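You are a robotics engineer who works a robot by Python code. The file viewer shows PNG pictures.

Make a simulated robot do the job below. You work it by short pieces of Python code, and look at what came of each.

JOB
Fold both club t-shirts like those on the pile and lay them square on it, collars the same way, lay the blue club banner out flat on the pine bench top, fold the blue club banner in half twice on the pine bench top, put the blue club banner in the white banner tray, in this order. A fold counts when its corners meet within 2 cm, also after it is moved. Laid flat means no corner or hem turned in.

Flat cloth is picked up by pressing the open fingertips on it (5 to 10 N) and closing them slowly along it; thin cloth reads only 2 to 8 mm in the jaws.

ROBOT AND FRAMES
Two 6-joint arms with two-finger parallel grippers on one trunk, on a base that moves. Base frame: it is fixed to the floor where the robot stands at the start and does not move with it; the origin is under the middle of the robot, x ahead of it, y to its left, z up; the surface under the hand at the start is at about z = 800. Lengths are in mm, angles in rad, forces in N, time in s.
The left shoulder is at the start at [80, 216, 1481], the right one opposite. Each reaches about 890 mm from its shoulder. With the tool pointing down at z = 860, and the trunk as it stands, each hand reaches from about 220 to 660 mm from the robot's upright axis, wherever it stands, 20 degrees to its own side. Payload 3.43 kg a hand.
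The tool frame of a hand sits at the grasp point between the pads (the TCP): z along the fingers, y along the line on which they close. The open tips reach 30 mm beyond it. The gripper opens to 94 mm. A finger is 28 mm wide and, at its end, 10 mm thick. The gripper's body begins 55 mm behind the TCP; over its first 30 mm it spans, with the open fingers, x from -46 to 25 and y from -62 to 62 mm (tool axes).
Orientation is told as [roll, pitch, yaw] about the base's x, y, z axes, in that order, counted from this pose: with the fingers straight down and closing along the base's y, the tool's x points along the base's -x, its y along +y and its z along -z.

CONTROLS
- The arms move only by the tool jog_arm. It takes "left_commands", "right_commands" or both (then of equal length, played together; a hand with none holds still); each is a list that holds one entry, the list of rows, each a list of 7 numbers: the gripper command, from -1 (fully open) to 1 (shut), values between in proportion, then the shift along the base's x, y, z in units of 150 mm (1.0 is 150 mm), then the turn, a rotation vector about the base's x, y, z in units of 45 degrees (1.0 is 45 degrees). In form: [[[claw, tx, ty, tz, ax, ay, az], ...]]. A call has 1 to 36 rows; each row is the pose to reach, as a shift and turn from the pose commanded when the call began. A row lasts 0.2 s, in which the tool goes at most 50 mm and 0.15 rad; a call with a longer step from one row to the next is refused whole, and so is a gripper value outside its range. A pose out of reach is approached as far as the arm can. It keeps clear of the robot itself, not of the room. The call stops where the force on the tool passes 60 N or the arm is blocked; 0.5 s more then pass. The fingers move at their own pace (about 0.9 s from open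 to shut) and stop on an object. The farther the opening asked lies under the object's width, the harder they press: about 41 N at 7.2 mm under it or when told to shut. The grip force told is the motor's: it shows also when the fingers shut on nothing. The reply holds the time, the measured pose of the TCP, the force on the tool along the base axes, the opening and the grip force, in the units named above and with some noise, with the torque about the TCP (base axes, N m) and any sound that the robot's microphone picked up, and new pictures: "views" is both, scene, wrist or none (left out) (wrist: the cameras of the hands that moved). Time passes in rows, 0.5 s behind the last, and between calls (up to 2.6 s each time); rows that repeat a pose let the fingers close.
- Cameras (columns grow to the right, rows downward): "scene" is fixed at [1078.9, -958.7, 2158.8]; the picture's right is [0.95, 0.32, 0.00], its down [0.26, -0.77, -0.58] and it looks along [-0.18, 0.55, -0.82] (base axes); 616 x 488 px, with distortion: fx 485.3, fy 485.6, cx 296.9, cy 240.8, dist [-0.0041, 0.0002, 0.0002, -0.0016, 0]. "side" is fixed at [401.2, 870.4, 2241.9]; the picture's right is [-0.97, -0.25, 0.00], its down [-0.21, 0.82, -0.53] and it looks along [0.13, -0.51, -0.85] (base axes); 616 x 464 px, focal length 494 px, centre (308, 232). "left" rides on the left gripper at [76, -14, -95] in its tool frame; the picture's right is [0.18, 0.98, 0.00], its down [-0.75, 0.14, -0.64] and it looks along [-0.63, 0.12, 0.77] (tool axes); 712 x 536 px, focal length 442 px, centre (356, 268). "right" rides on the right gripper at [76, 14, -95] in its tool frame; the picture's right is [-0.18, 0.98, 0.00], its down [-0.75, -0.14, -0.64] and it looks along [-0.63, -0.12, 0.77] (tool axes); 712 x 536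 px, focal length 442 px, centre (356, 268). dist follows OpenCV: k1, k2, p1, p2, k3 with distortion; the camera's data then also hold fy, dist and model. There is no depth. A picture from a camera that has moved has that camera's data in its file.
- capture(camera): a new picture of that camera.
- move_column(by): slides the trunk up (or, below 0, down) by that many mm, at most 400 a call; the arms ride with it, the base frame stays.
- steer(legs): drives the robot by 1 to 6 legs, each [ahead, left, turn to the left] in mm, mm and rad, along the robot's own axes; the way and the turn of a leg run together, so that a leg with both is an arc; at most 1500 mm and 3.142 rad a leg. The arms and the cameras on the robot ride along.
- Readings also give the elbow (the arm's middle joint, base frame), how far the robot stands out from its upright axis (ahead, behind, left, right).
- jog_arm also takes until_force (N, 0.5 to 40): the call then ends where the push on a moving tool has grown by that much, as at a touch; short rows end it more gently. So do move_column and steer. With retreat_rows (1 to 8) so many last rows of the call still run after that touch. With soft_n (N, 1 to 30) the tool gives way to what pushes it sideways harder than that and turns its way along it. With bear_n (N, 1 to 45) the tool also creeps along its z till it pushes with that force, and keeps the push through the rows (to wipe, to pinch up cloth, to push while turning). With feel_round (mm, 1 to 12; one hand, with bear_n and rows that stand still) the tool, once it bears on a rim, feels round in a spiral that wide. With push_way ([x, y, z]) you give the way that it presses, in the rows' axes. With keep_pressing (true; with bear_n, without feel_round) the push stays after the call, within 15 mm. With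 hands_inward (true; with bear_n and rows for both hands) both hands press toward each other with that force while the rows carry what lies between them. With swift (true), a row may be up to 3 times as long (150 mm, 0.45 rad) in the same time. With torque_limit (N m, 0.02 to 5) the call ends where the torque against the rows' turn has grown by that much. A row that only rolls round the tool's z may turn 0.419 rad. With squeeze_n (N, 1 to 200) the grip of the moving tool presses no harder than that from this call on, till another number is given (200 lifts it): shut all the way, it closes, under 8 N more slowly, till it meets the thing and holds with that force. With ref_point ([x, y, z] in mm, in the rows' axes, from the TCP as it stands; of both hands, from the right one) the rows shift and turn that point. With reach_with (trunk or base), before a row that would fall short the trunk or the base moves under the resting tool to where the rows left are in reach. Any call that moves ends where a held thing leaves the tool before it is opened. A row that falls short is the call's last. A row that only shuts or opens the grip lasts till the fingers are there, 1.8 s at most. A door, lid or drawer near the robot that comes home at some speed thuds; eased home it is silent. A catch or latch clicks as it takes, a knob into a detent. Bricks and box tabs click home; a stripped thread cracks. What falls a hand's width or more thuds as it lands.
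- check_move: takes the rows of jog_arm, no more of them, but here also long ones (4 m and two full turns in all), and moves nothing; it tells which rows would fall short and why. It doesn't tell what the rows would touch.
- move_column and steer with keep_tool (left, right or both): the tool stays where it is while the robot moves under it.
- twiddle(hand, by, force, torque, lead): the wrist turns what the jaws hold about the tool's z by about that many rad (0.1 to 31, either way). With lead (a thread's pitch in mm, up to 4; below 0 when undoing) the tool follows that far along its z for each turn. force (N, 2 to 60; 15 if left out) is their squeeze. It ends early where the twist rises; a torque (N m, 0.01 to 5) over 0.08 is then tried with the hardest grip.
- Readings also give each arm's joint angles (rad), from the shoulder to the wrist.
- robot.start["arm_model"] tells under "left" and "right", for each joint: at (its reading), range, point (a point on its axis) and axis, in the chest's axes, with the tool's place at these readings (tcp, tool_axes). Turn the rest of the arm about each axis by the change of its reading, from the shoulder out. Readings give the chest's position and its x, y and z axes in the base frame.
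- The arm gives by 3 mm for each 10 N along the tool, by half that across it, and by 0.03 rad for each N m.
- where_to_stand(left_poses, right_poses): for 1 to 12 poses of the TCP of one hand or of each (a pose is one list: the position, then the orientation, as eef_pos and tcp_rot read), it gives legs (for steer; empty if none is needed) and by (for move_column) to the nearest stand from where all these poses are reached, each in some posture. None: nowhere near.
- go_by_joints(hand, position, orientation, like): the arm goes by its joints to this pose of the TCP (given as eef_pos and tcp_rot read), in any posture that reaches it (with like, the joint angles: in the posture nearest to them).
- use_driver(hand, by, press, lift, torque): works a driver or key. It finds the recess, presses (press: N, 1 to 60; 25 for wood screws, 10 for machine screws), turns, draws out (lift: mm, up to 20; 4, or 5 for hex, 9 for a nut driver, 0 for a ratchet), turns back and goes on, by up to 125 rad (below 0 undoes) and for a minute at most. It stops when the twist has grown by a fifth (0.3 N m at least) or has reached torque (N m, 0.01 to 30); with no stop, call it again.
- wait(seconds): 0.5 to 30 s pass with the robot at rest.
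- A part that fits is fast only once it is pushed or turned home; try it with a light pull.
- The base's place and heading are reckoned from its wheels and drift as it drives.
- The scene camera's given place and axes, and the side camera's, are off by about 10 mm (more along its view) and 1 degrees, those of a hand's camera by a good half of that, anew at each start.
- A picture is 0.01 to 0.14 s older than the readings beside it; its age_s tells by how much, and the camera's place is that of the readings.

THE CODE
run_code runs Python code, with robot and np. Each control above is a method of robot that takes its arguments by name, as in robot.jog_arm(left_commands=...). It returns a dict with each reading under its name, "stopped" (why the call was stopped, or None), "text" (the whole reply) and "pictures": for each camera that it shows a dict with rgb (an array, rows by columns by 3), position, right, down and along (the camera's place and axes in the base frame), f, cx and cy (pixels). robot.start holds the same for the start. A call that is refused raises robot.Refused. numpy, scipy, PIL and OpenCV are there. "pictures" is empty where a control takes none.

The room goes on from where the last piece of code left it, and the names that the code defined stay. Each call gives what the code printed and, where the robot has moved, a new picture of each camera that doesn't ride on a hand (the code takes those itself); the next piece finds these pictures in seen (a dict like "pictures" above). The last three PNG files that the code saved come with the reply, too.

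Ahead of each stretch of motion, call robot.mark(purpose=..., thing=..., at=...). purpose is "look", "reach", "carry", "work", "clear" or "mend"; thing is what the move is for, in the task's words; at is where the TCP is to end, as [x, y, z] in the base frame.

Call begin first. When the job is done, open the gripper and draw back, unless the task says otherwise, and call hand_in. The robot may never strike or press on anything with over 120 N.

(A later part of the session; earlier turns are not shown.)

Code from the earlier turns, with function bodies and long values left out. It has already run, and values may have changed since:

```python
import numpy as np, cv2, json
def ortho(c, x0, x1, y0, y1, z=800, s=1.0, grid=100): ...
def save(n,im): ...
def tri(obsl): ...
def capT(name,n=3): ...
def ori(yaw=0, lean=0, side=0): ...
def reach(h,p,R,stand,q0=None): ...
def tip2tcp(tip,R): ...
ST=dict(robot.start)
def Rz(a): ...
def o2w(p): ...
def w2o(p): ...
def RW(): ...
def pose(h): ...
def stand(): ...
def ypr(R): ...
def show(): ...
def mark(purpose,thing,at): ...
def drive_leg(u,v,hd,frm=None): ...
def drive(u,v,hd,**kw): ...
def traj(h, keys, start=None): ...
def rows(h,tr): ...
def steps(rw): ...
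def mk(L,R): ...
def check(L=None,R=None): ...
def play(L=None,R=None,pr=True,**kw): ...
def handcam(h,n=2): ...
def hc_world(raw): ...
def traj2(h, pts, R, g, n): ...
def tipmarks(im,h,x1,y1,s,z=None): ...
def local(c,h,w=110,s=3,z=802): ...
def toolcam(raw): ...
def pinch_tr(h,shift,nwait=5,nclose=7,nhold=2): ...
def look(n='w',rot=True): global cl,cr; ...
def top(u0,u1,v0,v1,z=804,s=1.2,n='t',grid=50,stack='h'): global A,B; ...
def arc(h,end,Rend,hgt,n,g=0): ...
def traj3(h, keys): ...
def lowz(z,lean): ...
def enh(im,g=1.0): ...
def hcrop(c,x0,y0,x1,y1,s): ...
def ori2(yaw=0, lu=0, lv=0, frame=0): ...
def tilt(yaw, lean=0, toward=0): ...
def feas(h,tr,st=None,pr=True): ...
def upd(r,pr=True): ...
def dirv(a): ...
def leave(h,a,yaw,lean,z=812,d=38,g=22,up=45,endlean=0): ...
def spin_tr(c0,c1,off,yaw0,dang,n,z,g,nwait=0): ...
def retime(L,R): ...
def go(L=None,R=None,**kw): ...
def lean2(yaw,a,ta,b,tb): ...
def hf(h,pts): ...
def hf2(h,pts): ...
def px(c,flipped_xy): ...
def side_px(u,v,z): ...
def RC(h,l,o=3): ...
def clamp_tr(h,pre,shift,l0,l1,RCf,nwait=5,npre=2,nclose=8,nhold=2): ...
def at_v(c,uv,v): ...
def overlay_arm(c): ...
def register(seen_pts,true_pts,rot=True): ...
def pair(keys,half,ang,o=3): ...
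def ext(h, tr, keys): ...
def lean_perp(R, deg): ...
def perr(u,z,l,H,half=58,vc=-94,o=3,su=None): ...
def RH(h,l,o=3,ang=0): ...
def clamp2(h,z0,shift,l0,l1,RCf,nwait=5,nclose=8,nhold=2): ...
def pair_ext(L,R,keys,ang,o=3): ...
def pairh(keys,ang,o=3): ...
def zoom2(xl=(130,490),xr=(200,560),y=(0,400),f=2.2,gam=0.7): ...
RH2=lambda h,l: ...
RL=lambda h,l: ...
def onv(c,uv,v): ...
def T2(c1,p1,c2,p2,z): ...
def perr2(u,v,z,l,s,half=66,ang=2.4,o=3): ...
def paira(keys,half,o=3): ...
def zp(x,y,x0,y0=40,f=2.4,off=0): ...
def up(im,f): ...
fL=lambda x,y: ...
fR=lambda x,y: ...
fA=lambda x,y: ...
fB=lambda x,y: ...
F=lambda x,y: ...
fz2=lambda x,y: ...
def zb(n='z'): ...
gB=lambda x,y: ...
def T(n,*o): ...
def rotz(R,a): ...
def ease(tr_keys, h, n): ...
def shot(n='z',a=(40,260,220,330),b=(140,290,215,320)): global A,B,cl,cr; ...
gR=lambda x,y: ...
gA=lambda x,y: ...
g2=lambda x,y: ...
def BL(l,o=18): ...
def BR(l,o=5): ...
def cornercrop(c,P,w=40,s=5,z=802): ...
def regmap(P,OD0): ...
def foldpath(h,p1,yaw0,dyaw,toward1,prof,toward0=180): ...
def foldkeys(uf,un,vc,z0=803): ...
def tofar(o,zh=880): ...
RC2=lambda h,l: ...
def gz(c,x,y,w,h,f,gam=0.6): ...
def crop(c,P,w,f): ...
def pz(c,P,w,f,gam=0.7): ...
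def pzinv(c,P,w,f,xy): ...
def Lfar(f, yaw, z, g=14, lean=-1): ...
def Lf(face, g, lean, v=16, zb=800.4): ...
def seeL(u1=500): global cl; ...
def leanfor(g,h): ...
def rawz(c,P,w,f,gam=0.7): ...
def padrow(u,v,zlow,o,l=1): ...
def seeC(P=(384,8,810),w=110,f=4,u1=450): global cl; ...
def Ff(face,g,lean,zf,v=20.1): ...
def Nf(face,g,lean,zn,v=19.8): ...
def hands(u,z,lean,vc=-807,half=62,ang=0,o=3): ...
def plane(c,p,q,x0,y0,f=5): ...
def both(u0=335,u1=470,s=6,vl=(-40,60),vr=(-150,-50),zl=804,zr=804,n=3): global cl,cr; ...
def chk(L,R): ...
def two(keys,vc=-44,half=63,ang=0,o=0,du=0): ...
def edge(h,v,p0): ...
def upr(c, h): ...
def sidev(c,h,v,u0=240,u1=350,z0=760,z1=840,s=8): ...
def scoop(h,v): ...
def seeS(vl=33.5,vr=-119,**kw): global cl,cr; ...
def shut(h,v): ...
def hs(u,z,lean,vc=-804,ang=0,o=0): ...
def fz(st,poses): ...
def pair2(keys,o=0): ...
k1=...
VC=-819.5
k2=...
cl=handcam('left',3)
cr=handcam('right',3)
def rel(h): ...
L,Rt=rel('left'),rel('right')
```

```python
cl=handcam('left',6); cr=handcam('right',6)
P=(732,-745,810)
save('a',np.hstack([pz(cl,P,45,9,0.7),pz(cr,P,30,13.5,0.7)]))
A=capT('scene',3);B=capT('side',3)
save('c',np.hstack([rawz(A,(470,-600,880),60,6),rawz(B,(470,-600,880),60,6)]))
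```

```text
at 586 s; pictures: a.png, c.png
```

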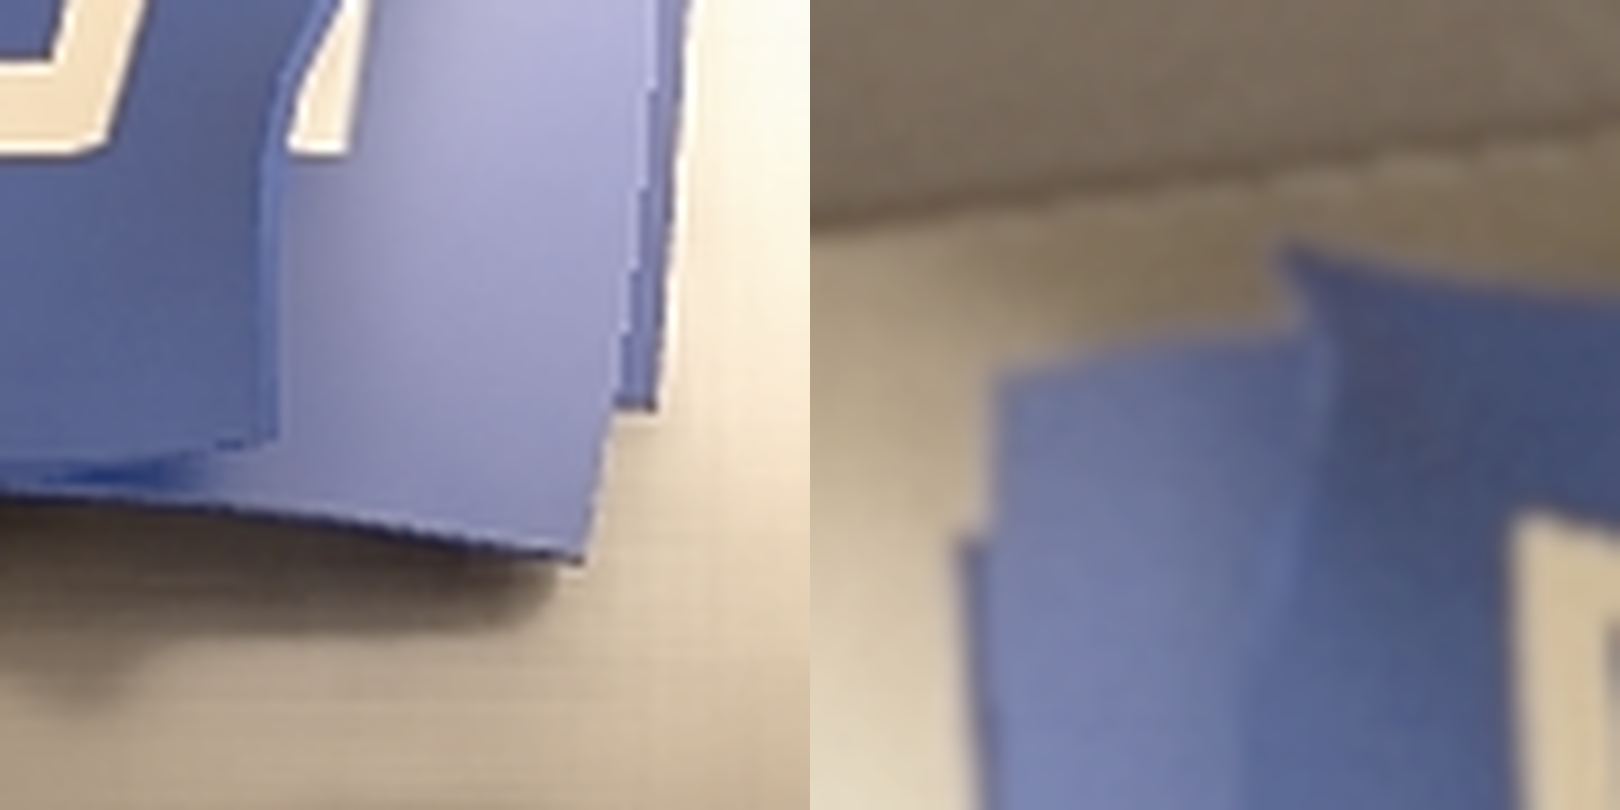

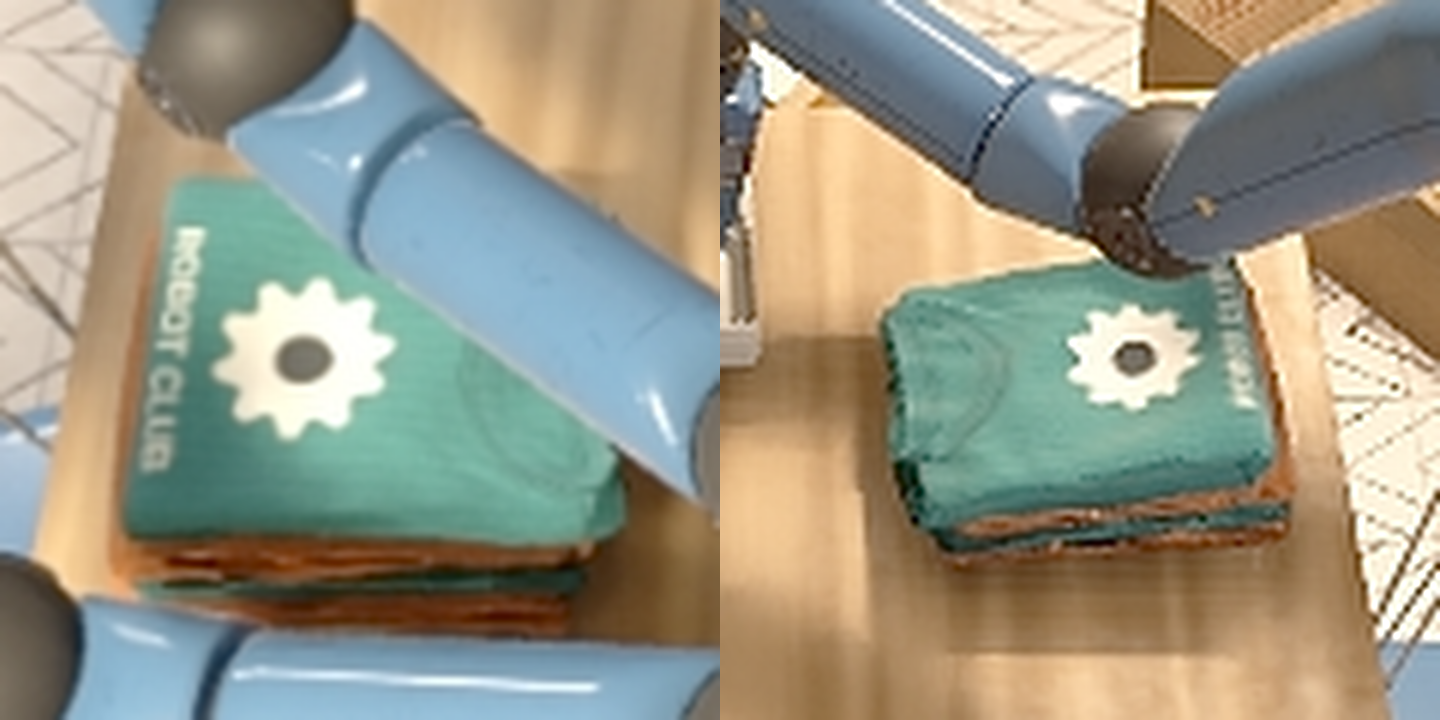

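```python
pts={'L1':((657,409),(955,540)),'L3':((583,561),(995,376)),'L4':((276,437),(1280,243))}
X={}
for k,(a,b) in pts.items():
    X[k],e=tri([(cl,pzinv(cl,P,45,9,a)),(cr,pzinv(cr,P,30,13.5,(b[0]-810,b[1])))]); print(k,X[k].round(1),e)
for a,b in(('L1','L3'),('L1','L4'),('L3','L4')): print(a,b,np.linalg.norm(X[a]-X[b]).round(1),(X[a]-X[b]).round(1))
```

```text
L1 [ 721.3 -747.9  802.9] [0.6, 0.4]
L3 [ 723.5 -740.   806.3] [0.9, 0.5]
L4 [ 735.5 -740.9  815.9] [0.2, 0.1]
L1 L3 8.8 [-2.2 -7.9 -3.4]
L1 L4 20.5 [-14.1  -7.  -13. ]
L3 L4 15.4 [-12.    0.9  -9.6]
at 586 s; pictures: none, as the robot has not moved
```

```python
def Nt(face,g,lean,zn,v=-754.5):
    a=np.radians(lean)
    return (np.array([face+g/2*np.cos(a),v,zn+g/2*np.sin(a)]),RH('left',lean,0,-0.9),g)
L=traj3('left',[(5,)+Nt(725,28,6,836),(9,)+Nt(726,28,3.5,812),(12,)+Nt(726,28,3.2,805.5),(14,)+Nt(726,28,3.2,805.5)])
t=chk(retime(L,None)[0],None); print(t[:400]); feas('left',L)
if 'every row is in reach' in t:
    mark('mend','blue club banner',(738,-754.5,836))
    go(L,None)
    both(700,800,7,vl=(-800,-720),vr=(-800,-720),zl=806,zr=806)
    save('a',np.hstack([pz(cl,(738,-748,808),90,4.5,0.7),pz(cr,(738,-748,808),45,9,0.7)]))
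```

```text
every row is in reach
left err 0.0 at 8 qmin [-0.45  0.65  0.    0.58 -0.13 -1.55 -0.92] qmax [-0.4   0.82  0.    1.06 -0.03 -1.36 -0.89]
  | left_mean force: [2.55, 1.08, 3.97] | right_mean force: [1.33, 0.45, -2.11]
left tip [ 739.7 -754.8  808. ] ori [-91.   -0.3   3.1] gap 28.1 grip 0.1 F [2.5 0.5 4.1] q [-0.4   0.81  0.    0.61 -0.04 -1.38 -0.92]
right tip [ 738.  -880.7  871.6] ori [ 89.3  -0.2 -13.9] gap 66.3 grip 0.1 F [ 1.6  0.1 -2. ] q [-0.12  0.56  0.    1.24  0.03 -1.56 -1.7 ]
t 589.2 stand [ 123.1 -574.8  -14.9 1348.8] stopped None
at 589 s; pictures: scene, side, o.png, w.png, a.png
```

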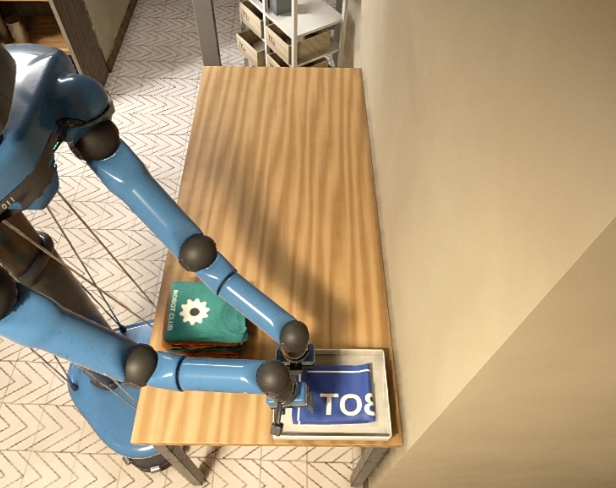

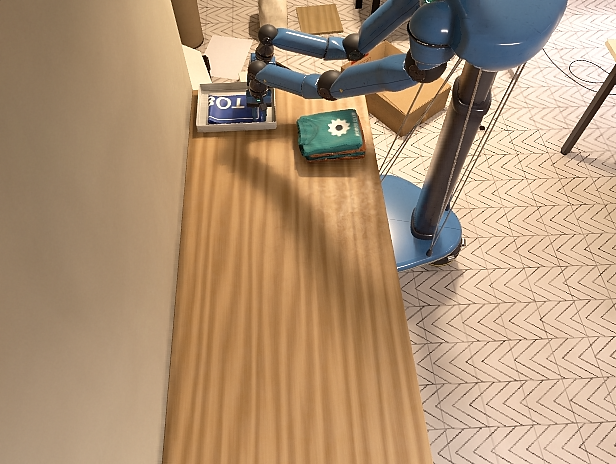

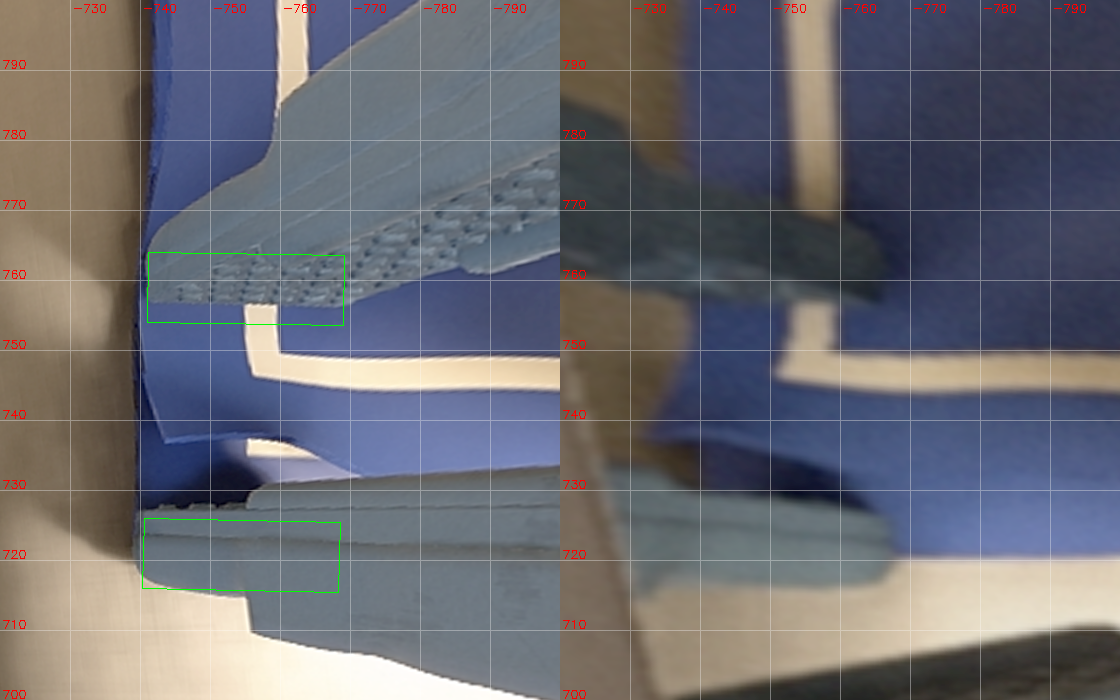

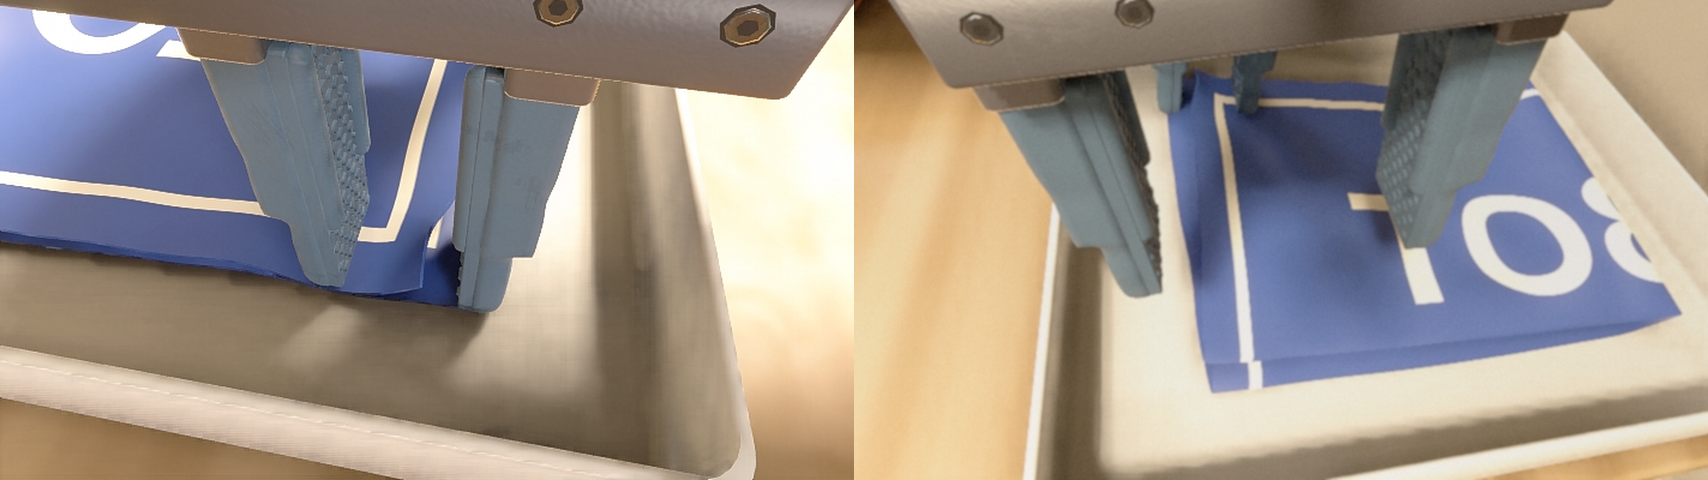

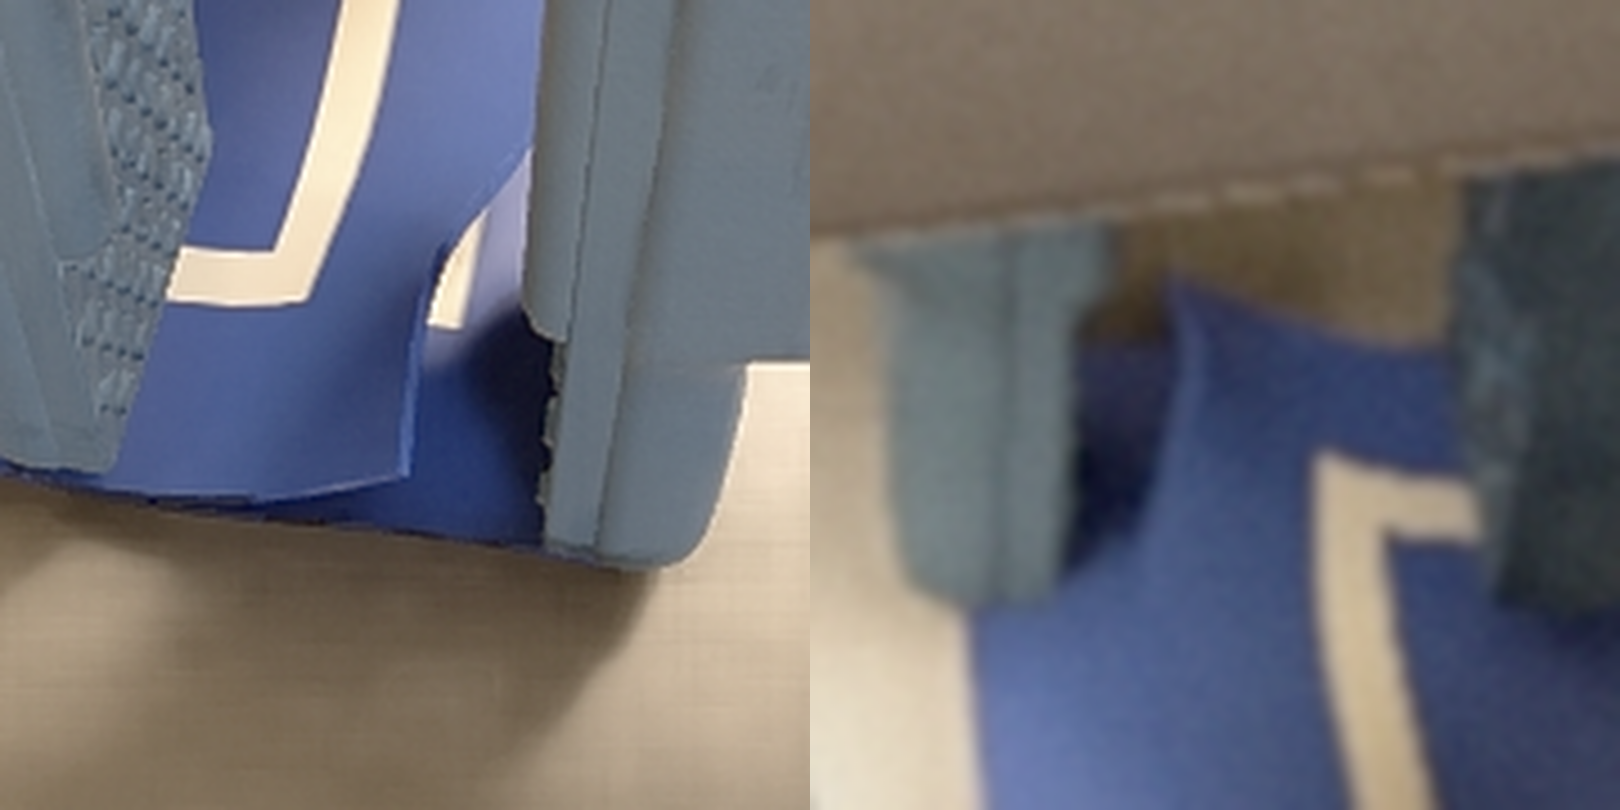

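```python
pl,Rl_=pose('left'); fc=pl[0]-14.05; zn=pl[2]-14*np.sin(np.radians(3.1))
mark('work','blue club banner',(735,-754.8,838))
L=[Nt(fc,28,3.1,zn,pl[1])]*3+[Nt(fc,28-8*s,3.1+0.5*s,zn,pl[1]) for s in (0.4,0.7,1.0)]+[Nt(fc,20,3.6,zn,pl[1])]*2
go(L,None,bear_n=8)
both(700,800,7,vl=(-800,-720),vr=(-800,-720),zl=806,zr=806)
save('a',np.hstack([pz(cl,(738,-748,808),90,4.5,0.7),pz(cr,(738,-748,808),45,9,0.7)]))
```

```text
| left_mean force: [4.52, 1.28, 7.96] | right_mean force: [1.68, 0.27, -2.2]
left tip [ 738.2 -755.4  807.8] ori [-91.    0.4   3.9] gap 20.5 grip 0.3 F [4.8 0.1 7.9] q [-0.4   0.78  0.    0.66 -0.04 -1.39 -0.92]
right tip [ 737.6 -880.4  871.8] ori [ 89.3  -0.2 -13.9] gap 66.3 grip 0.0 F [ 1.6 -0.1 -2.2] q [-0.12  0.56  0.    1.25  0.03 -1.57 -1.69]
t 591.0 stand [ 123.2 -574.8  -14.9 1348.8] stopped None
at 591 s; pictures: scene, side, o.png, w.png, a.png
```

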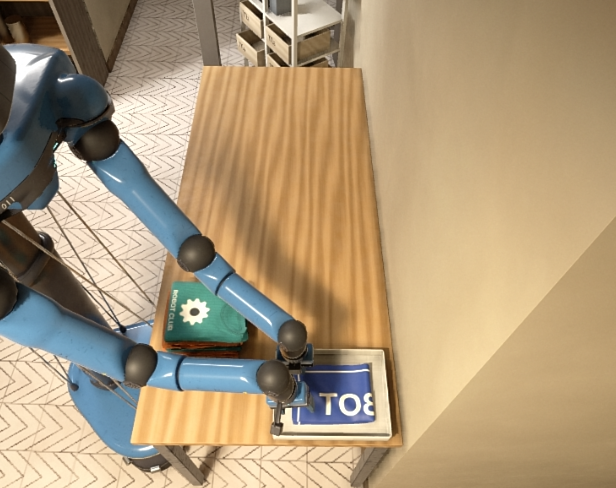

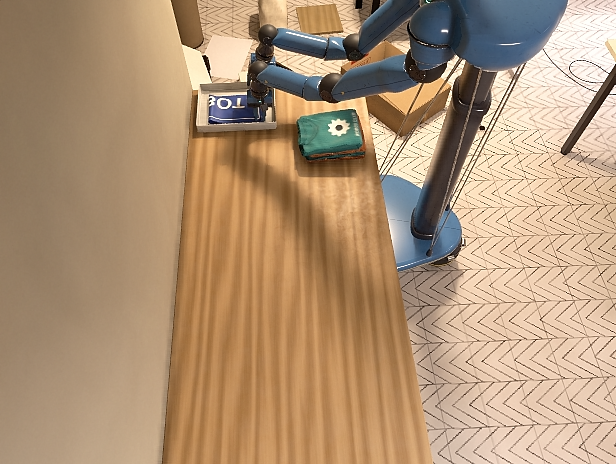

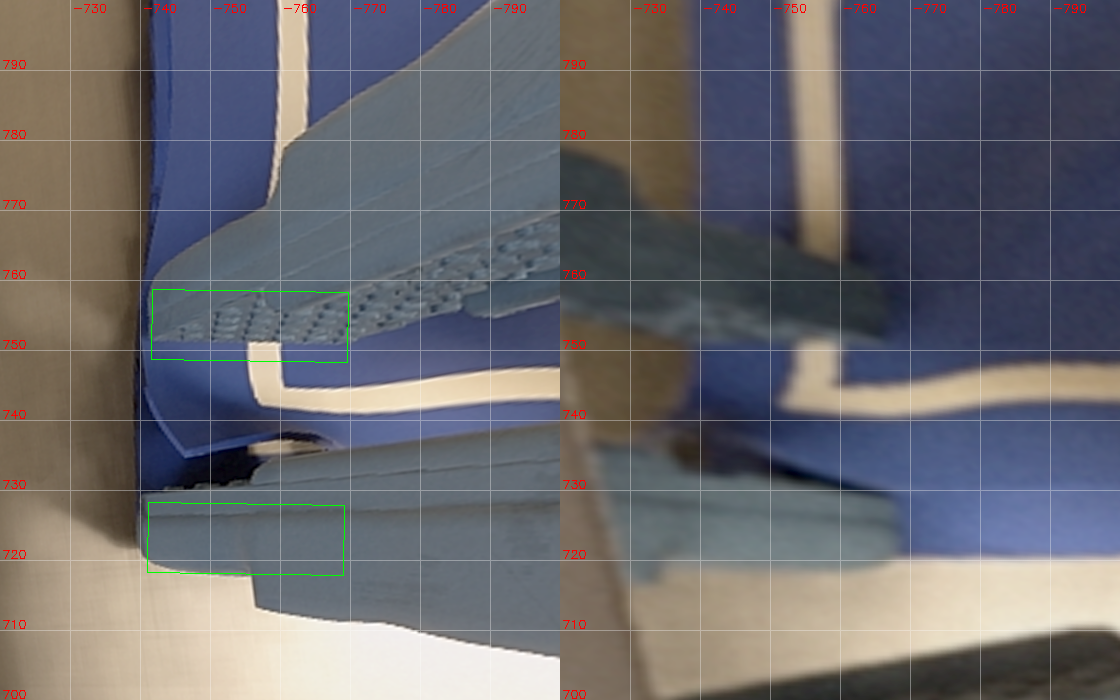

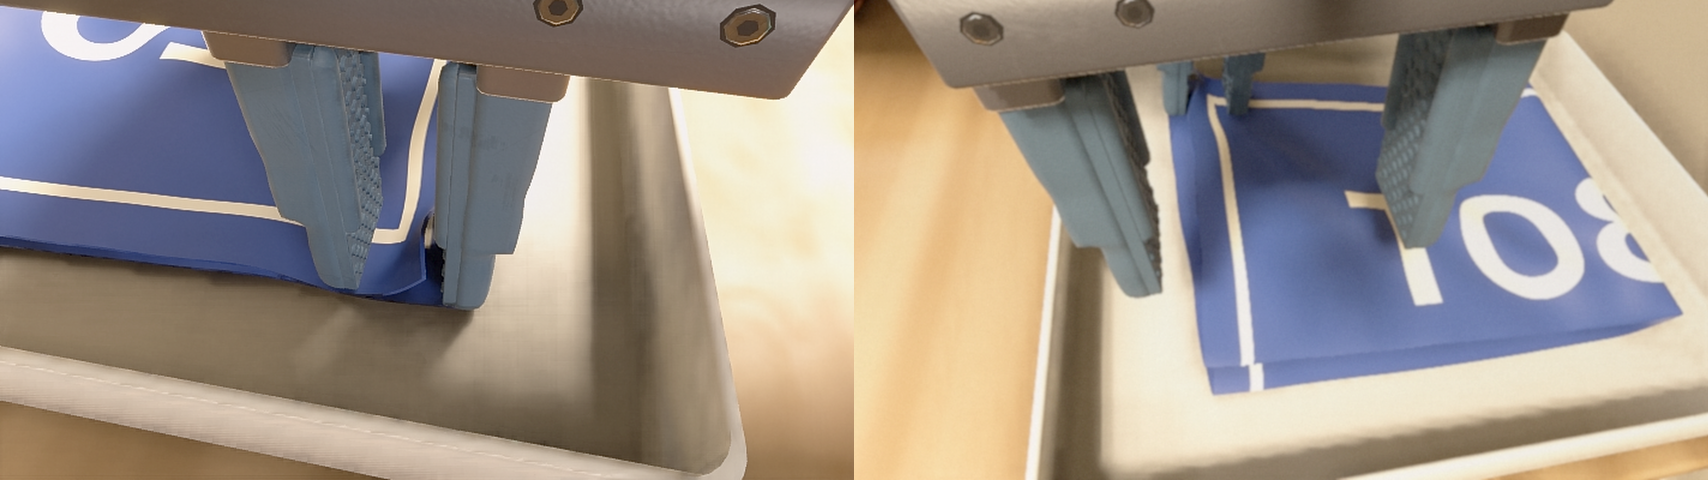

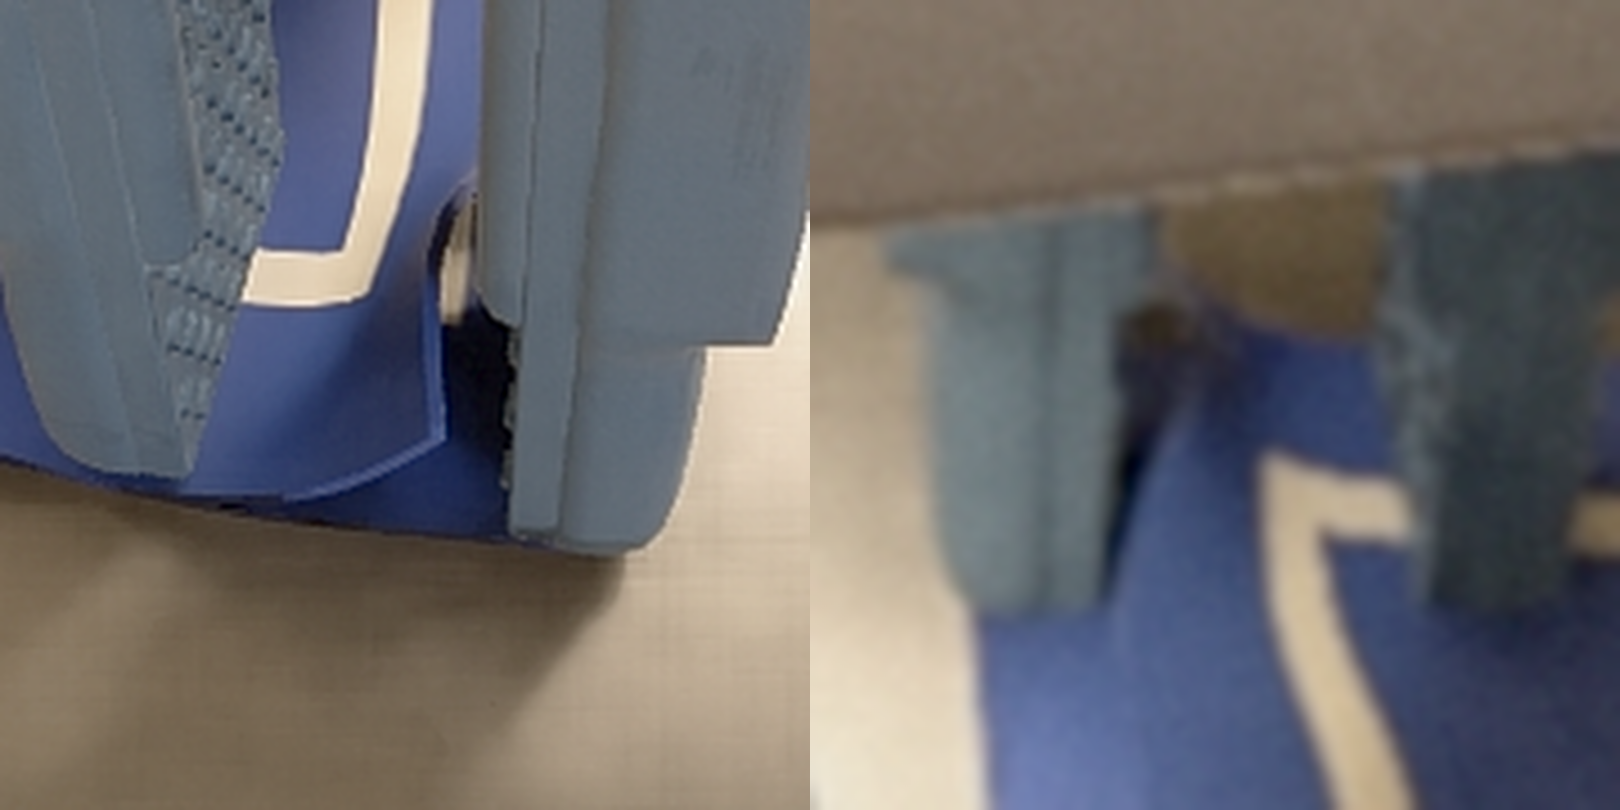

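```python
pl,Rl_=pose('left')
L=[(pl+[-3.6*s,0,0],Rl_,20-4.5*s) for s in (0.35,0.7,1,1,1)]
go(L,None)
c1=handcam('left',2)
pl,Rl_=pose('left')
L=traj3('left',[(3,pl+[0,0,12],Rl_,17),(7,(745,-755,836),RH('left',7,0,-0.9),50)])
go(L,None)
both(700,800,7,vl=(-800,-720),vr=(-800,-720),zl=806,zr=806)
P=(730,-745,810)
save('a',np.hstack([pz(c1,P,60,5,0.7),pz(cl,P,60,5,0.7),pz(cr,P,30,10,0.7)]))
```

```text
| left_mean force: [5.29, -0.45, 6.49] | right_mean force: [1.81, 0.14, -2.13]
left tip [ 734.1 -755.7  807.8] ori [-90.8   0.2   4.2] gap 15.2 grip 1.1 F [ 5.  -2.   6.1] q [-0.41  0.76  0.    0.71 -0.04 -1.41 -0.91]
right tip [ 737.6 -880.7  871.8] ori [ 89.3  -0.2 -13.9] gap 66.3 grip 0.0 F [ 1.6 -0.4 -2. ] q [-0.12  0.56  0.    1.25  0.03 -1.57 -1.69]
t 592.1 stand [ 123.2 -574.9  -14.9 1348.8] stopped None
left tip [ 742.7 -754.4  831.7] ori [-90.8   0.1   6.3] gap 50.2 grip 0.0 F [ 2.2 -1.7  1.6] q [-0.41  0.73  0.    0.83 -0.07 -1.48 -0.91]
right tip [ 738.  -880.8  871.5] ori [ 89.3  -0.2 -13.9] gap 66.3 grip 0.0 F [ 1.6 -0.3 -2.4] q [-0.12  0.56  0.    1.25  0.03 -1.57 -1.69]
t 594.1 stand [ 123.1 -574.9  -14.9 1348.8] stopped None
at 594 s; pictures: scene, side, o.png, w.png, a.png
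```

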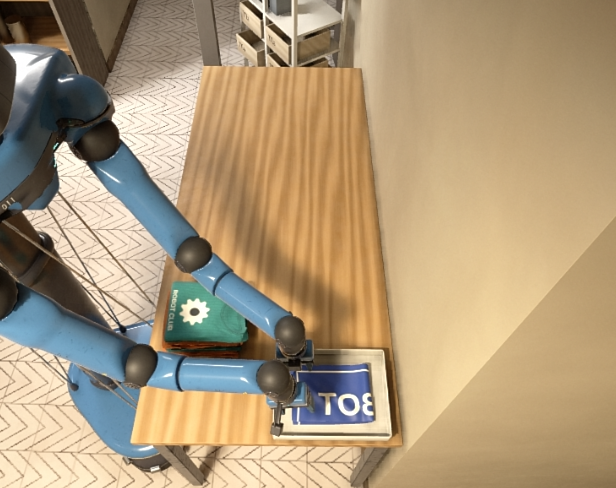

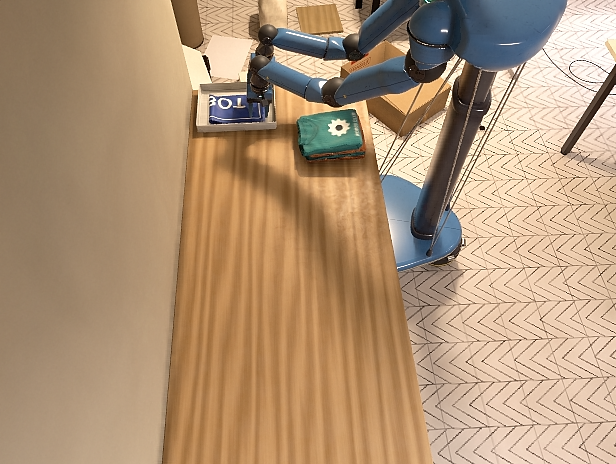

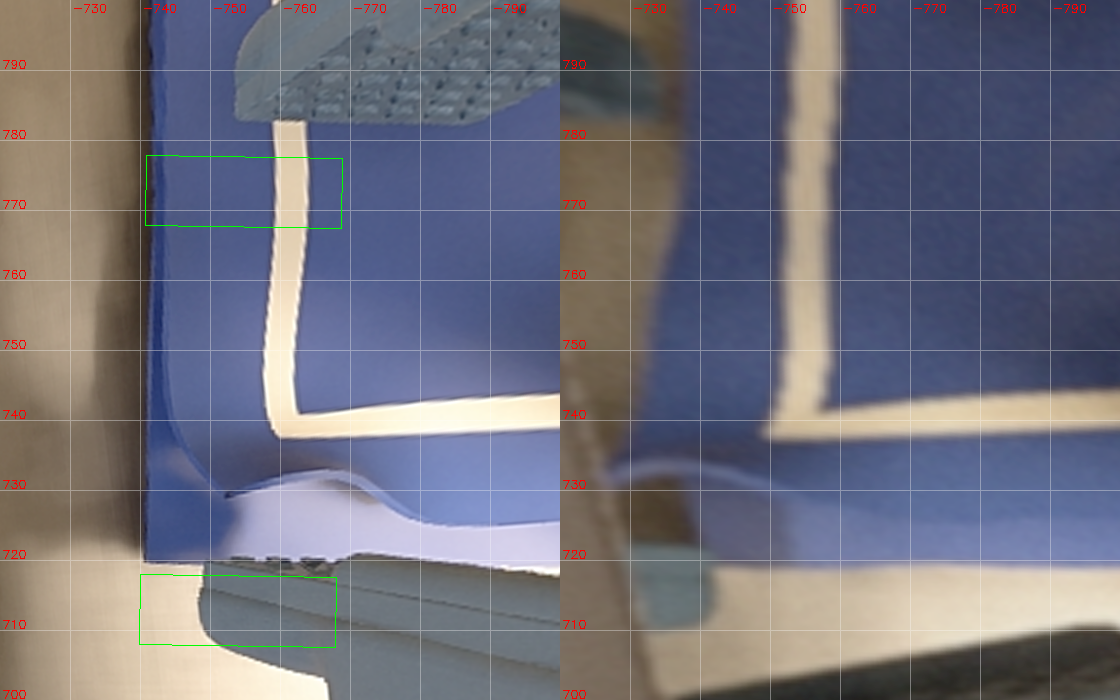

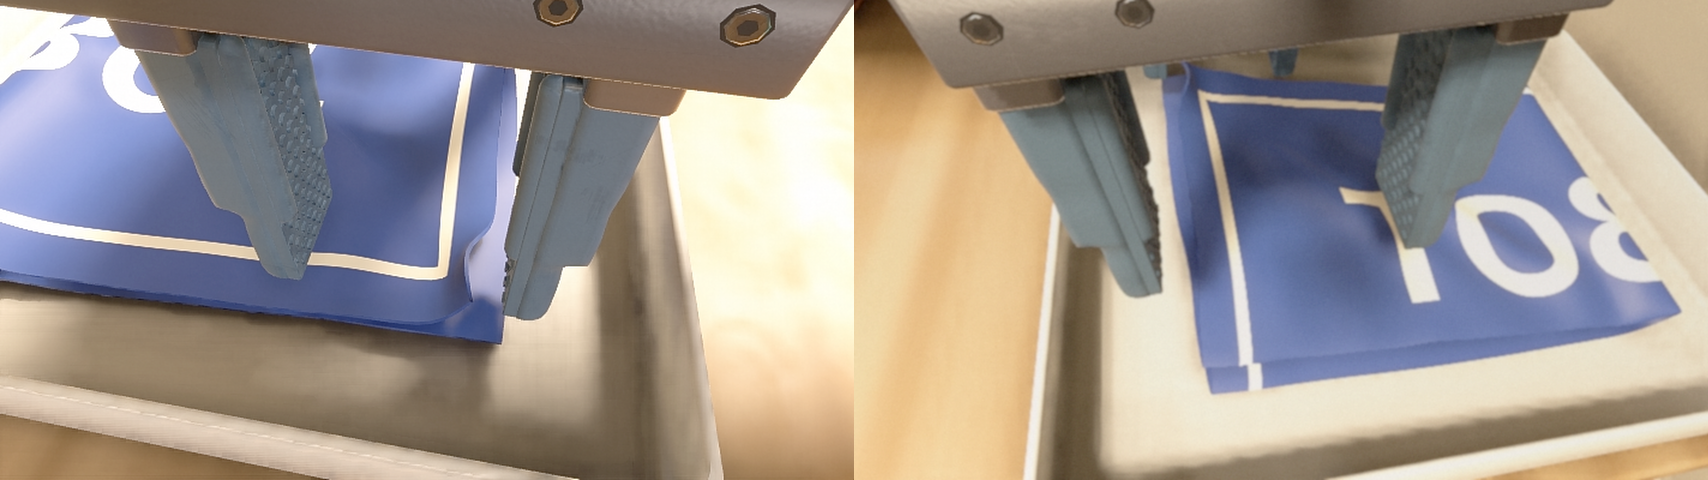

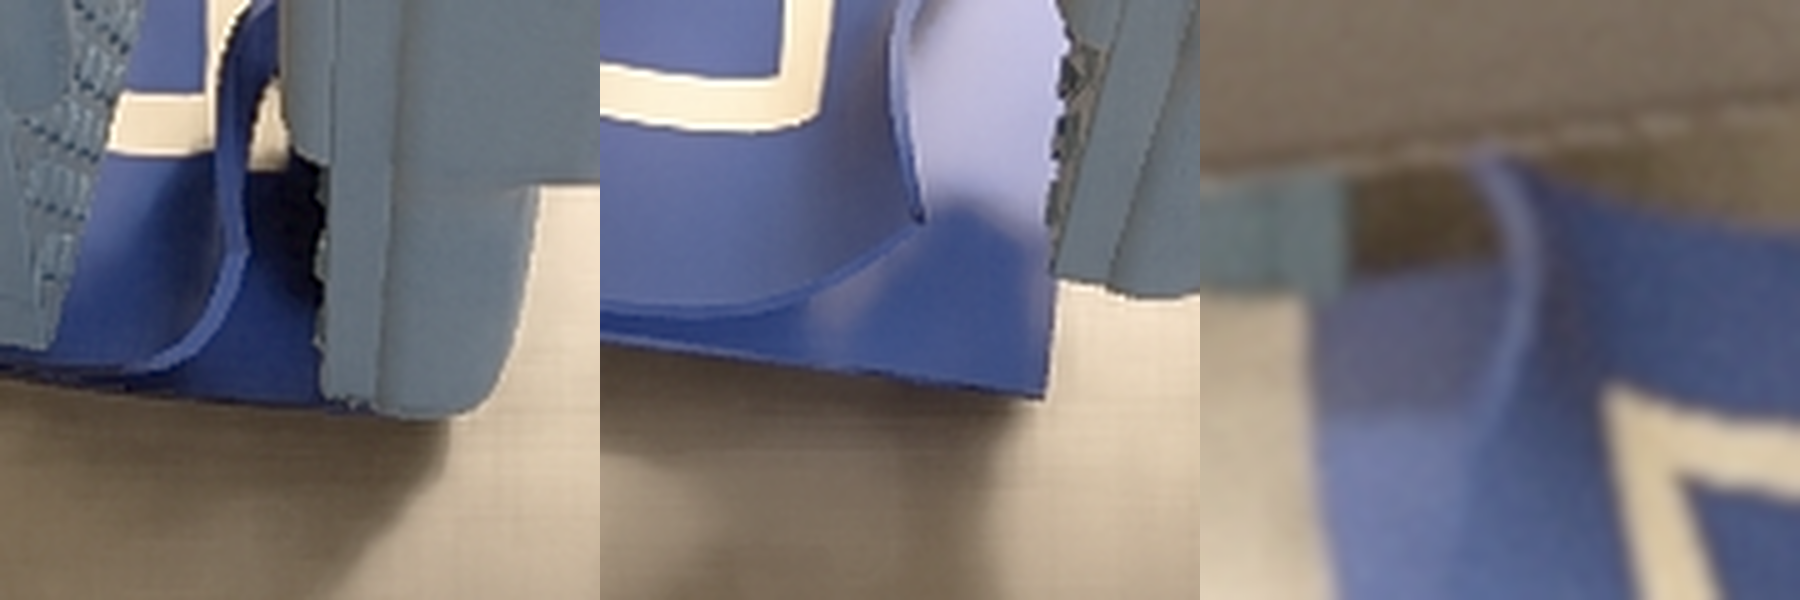

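```python
def Lt(face,g,lean,zb,v=-754.5):
    a=np.radians(lean)
    return (np.array([face+g/2*np.cos(a),v,zb+(g/2+10)*np.sin(a)]),RH('left',lean,0,-0.9),g)
mark('work','blue club banner',(747,-754.5,840))
L=traj3('left',[(2,)+Lt(724,50,6.3,831),(4,)+Lt(731,50,6,828),(8,)+Lt(726.5,50,6,814),(11,)+Lt(725,50,6,805.3),(16,)+Lt(725,50,6,805.3)])
go(L,None)
c1=handcam('left',2)
pl,Rl_=pose('left')
mark('clear','blue club banner',(731,-757,898))
L=traj3('left',[(3,pl+[0,0,14],Rl_,50),(9,(737.5,-757,870),RH('left',13.5,0,-0.9),66)])
go(L,None)
cl=handcam('left',6); cr=handcam('right',6)
P=(727,-745,810)
save('a',np.hstack([pz(cl,P,45,9,0.7),pz(cr,P,30,13.5,0.7)]))
save('b',pz(c1,P,70,5,0.7))
save('w',np.hstack([gz(cl,0,0,712,400,1.2,0.7),gz(cr,0,0,712,400,1.2,0.7)]))
```

```text
| left_mean force: [4.69, 1.51, 2.46] | right_mean force: [1.74, -0.07, -2.12]
left tip [ 750.4 -754.4  810.9] ori [-90.8   0.1   6.4] gap 49.8 grip 0.1 F [4.9 0.2 2.4] q [-0.4   0.79  0.    0.66 -0.07 -1.36 -0.91]
right tip [ 737.7 -880.6  871.6] ori [ 89.3  -0.2 -13.9] gap 66.3 grip 0.1 F [ 1.6 -0.5 -2. ] q [-0.12  0.56  0.    1.25  0.03 -1.57 -1.69]
t 597.4 stand [ 123.1 -574.9  -14.9 1348.8] stopped None
left tip [ 736.4 -757.1  868.2] ori [-90.9  -0.   13.4] gap 66.0 grip 0.0 F [3.1 0.2 1.4] q [-0.45  0.63  0.    1.12 -0.15 -1.57 -0.89]
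right tip [ 738.  -880.9  871.4] ori [ 89.3  -0.2 -13.9] gap 66.3 grip 0.1 F [ 1.7 -0.6 -2.2] q [-0.12  0.56  0.    1.25  0.03 -1.57 -1.69]
t 599.7 stand [ 123.1 -574.9  -14.9 1348.8] stopped None
at 600 s; pictures: scene, side, a.png, b.png, w.png
```

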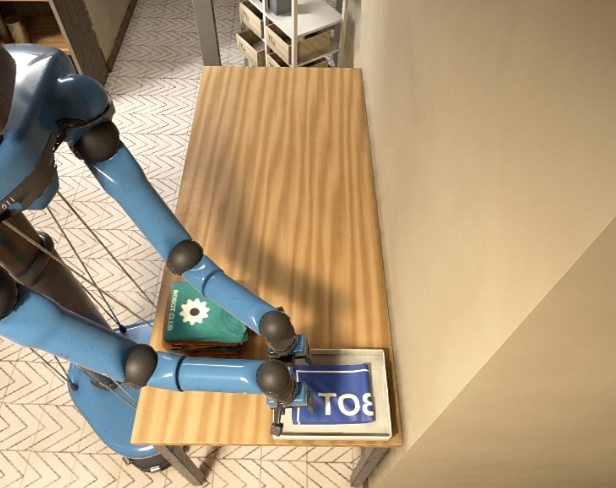

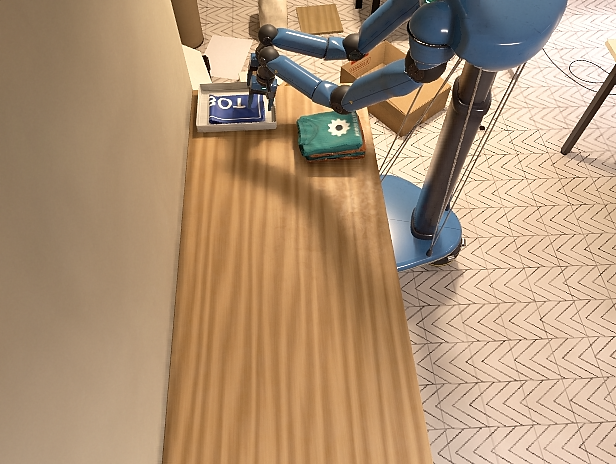

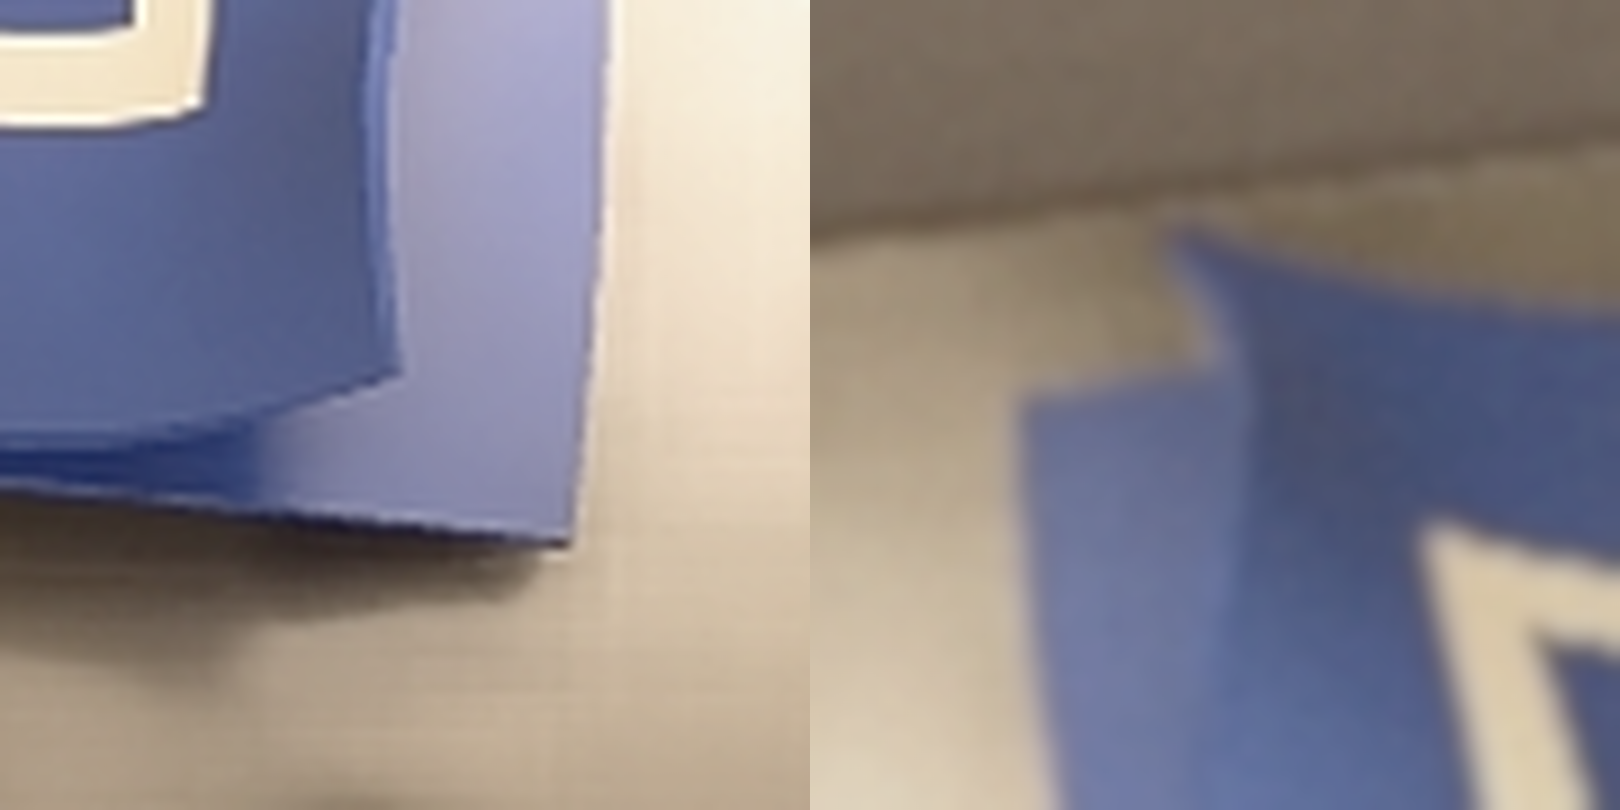

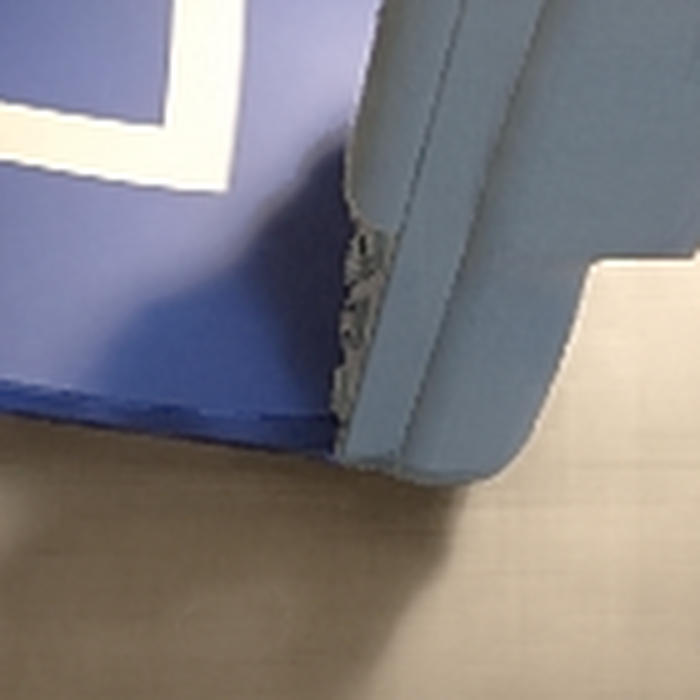

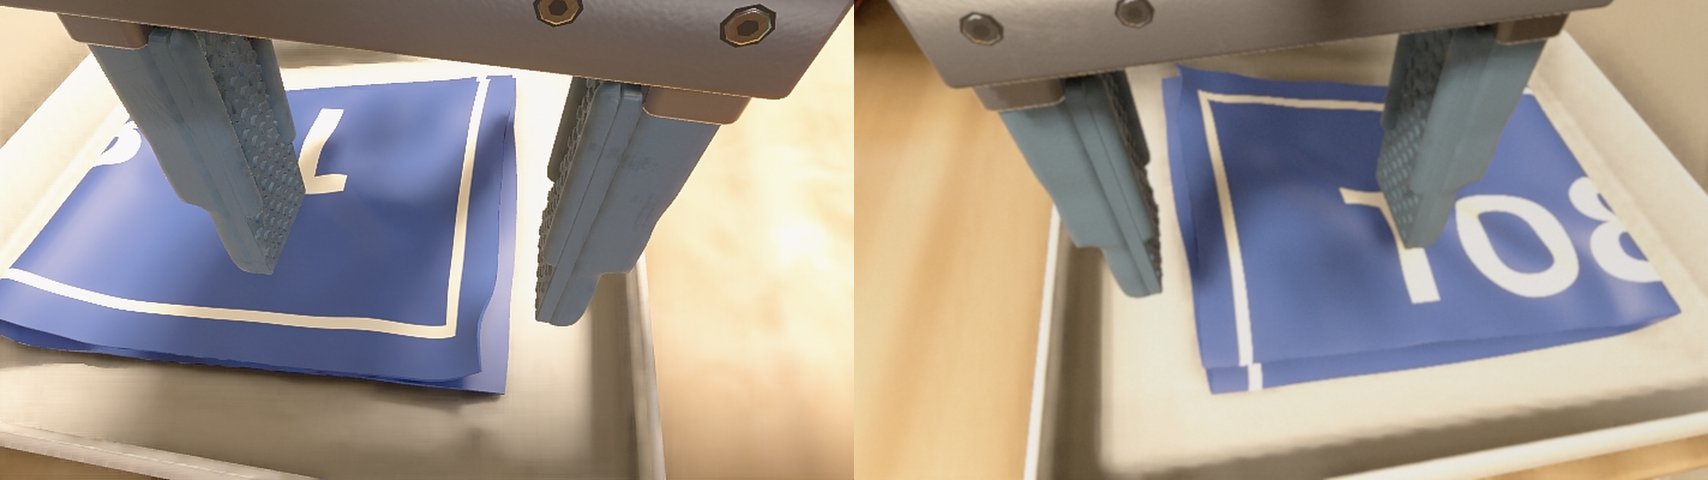

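```python
pts={'L3':((571,546),(1018,400)),'L4':((401,375),(1170,228)),'L4s':((205,105),(1422,525))}
for k,(a,b) in pts.items():
    X[k],e=tri([(cl,pzinv(cl,P,45,9,a)),(cr,pzinv(cr,P,30,13.5,(b[0]-810,b[1])))]); print(k,X[k].round(1),e)
for a,b in(('L1','L3'),('L1','L4'),('L3','L4')): print(a,b,np.linalg.norm(X[a]-X[b]).round(1),(X[a]-X[b]).round(1))
both(705,775,10,vl=(-800,-725),vr=(-800,-725),zl=803,zr=803,n=6)
```

```text
L3 [ 719.5 -740.9  805.3] [0.8, 0.5]
L4 [ 725.2 -743.1  817.8] [0.6, 0.4]
L4s [ 736.1 -756.3  812.3] [0.8, 0.5]
L1 L3 7.6 [ 1.8 -7.  -2.4]
L1 L4 16.1 [ -3.9  -4.8 -14.9]
L3 L4 13.9 [ -5.7   2.2 -12.5]
at 600 s; pictures: o.png, w.png
```

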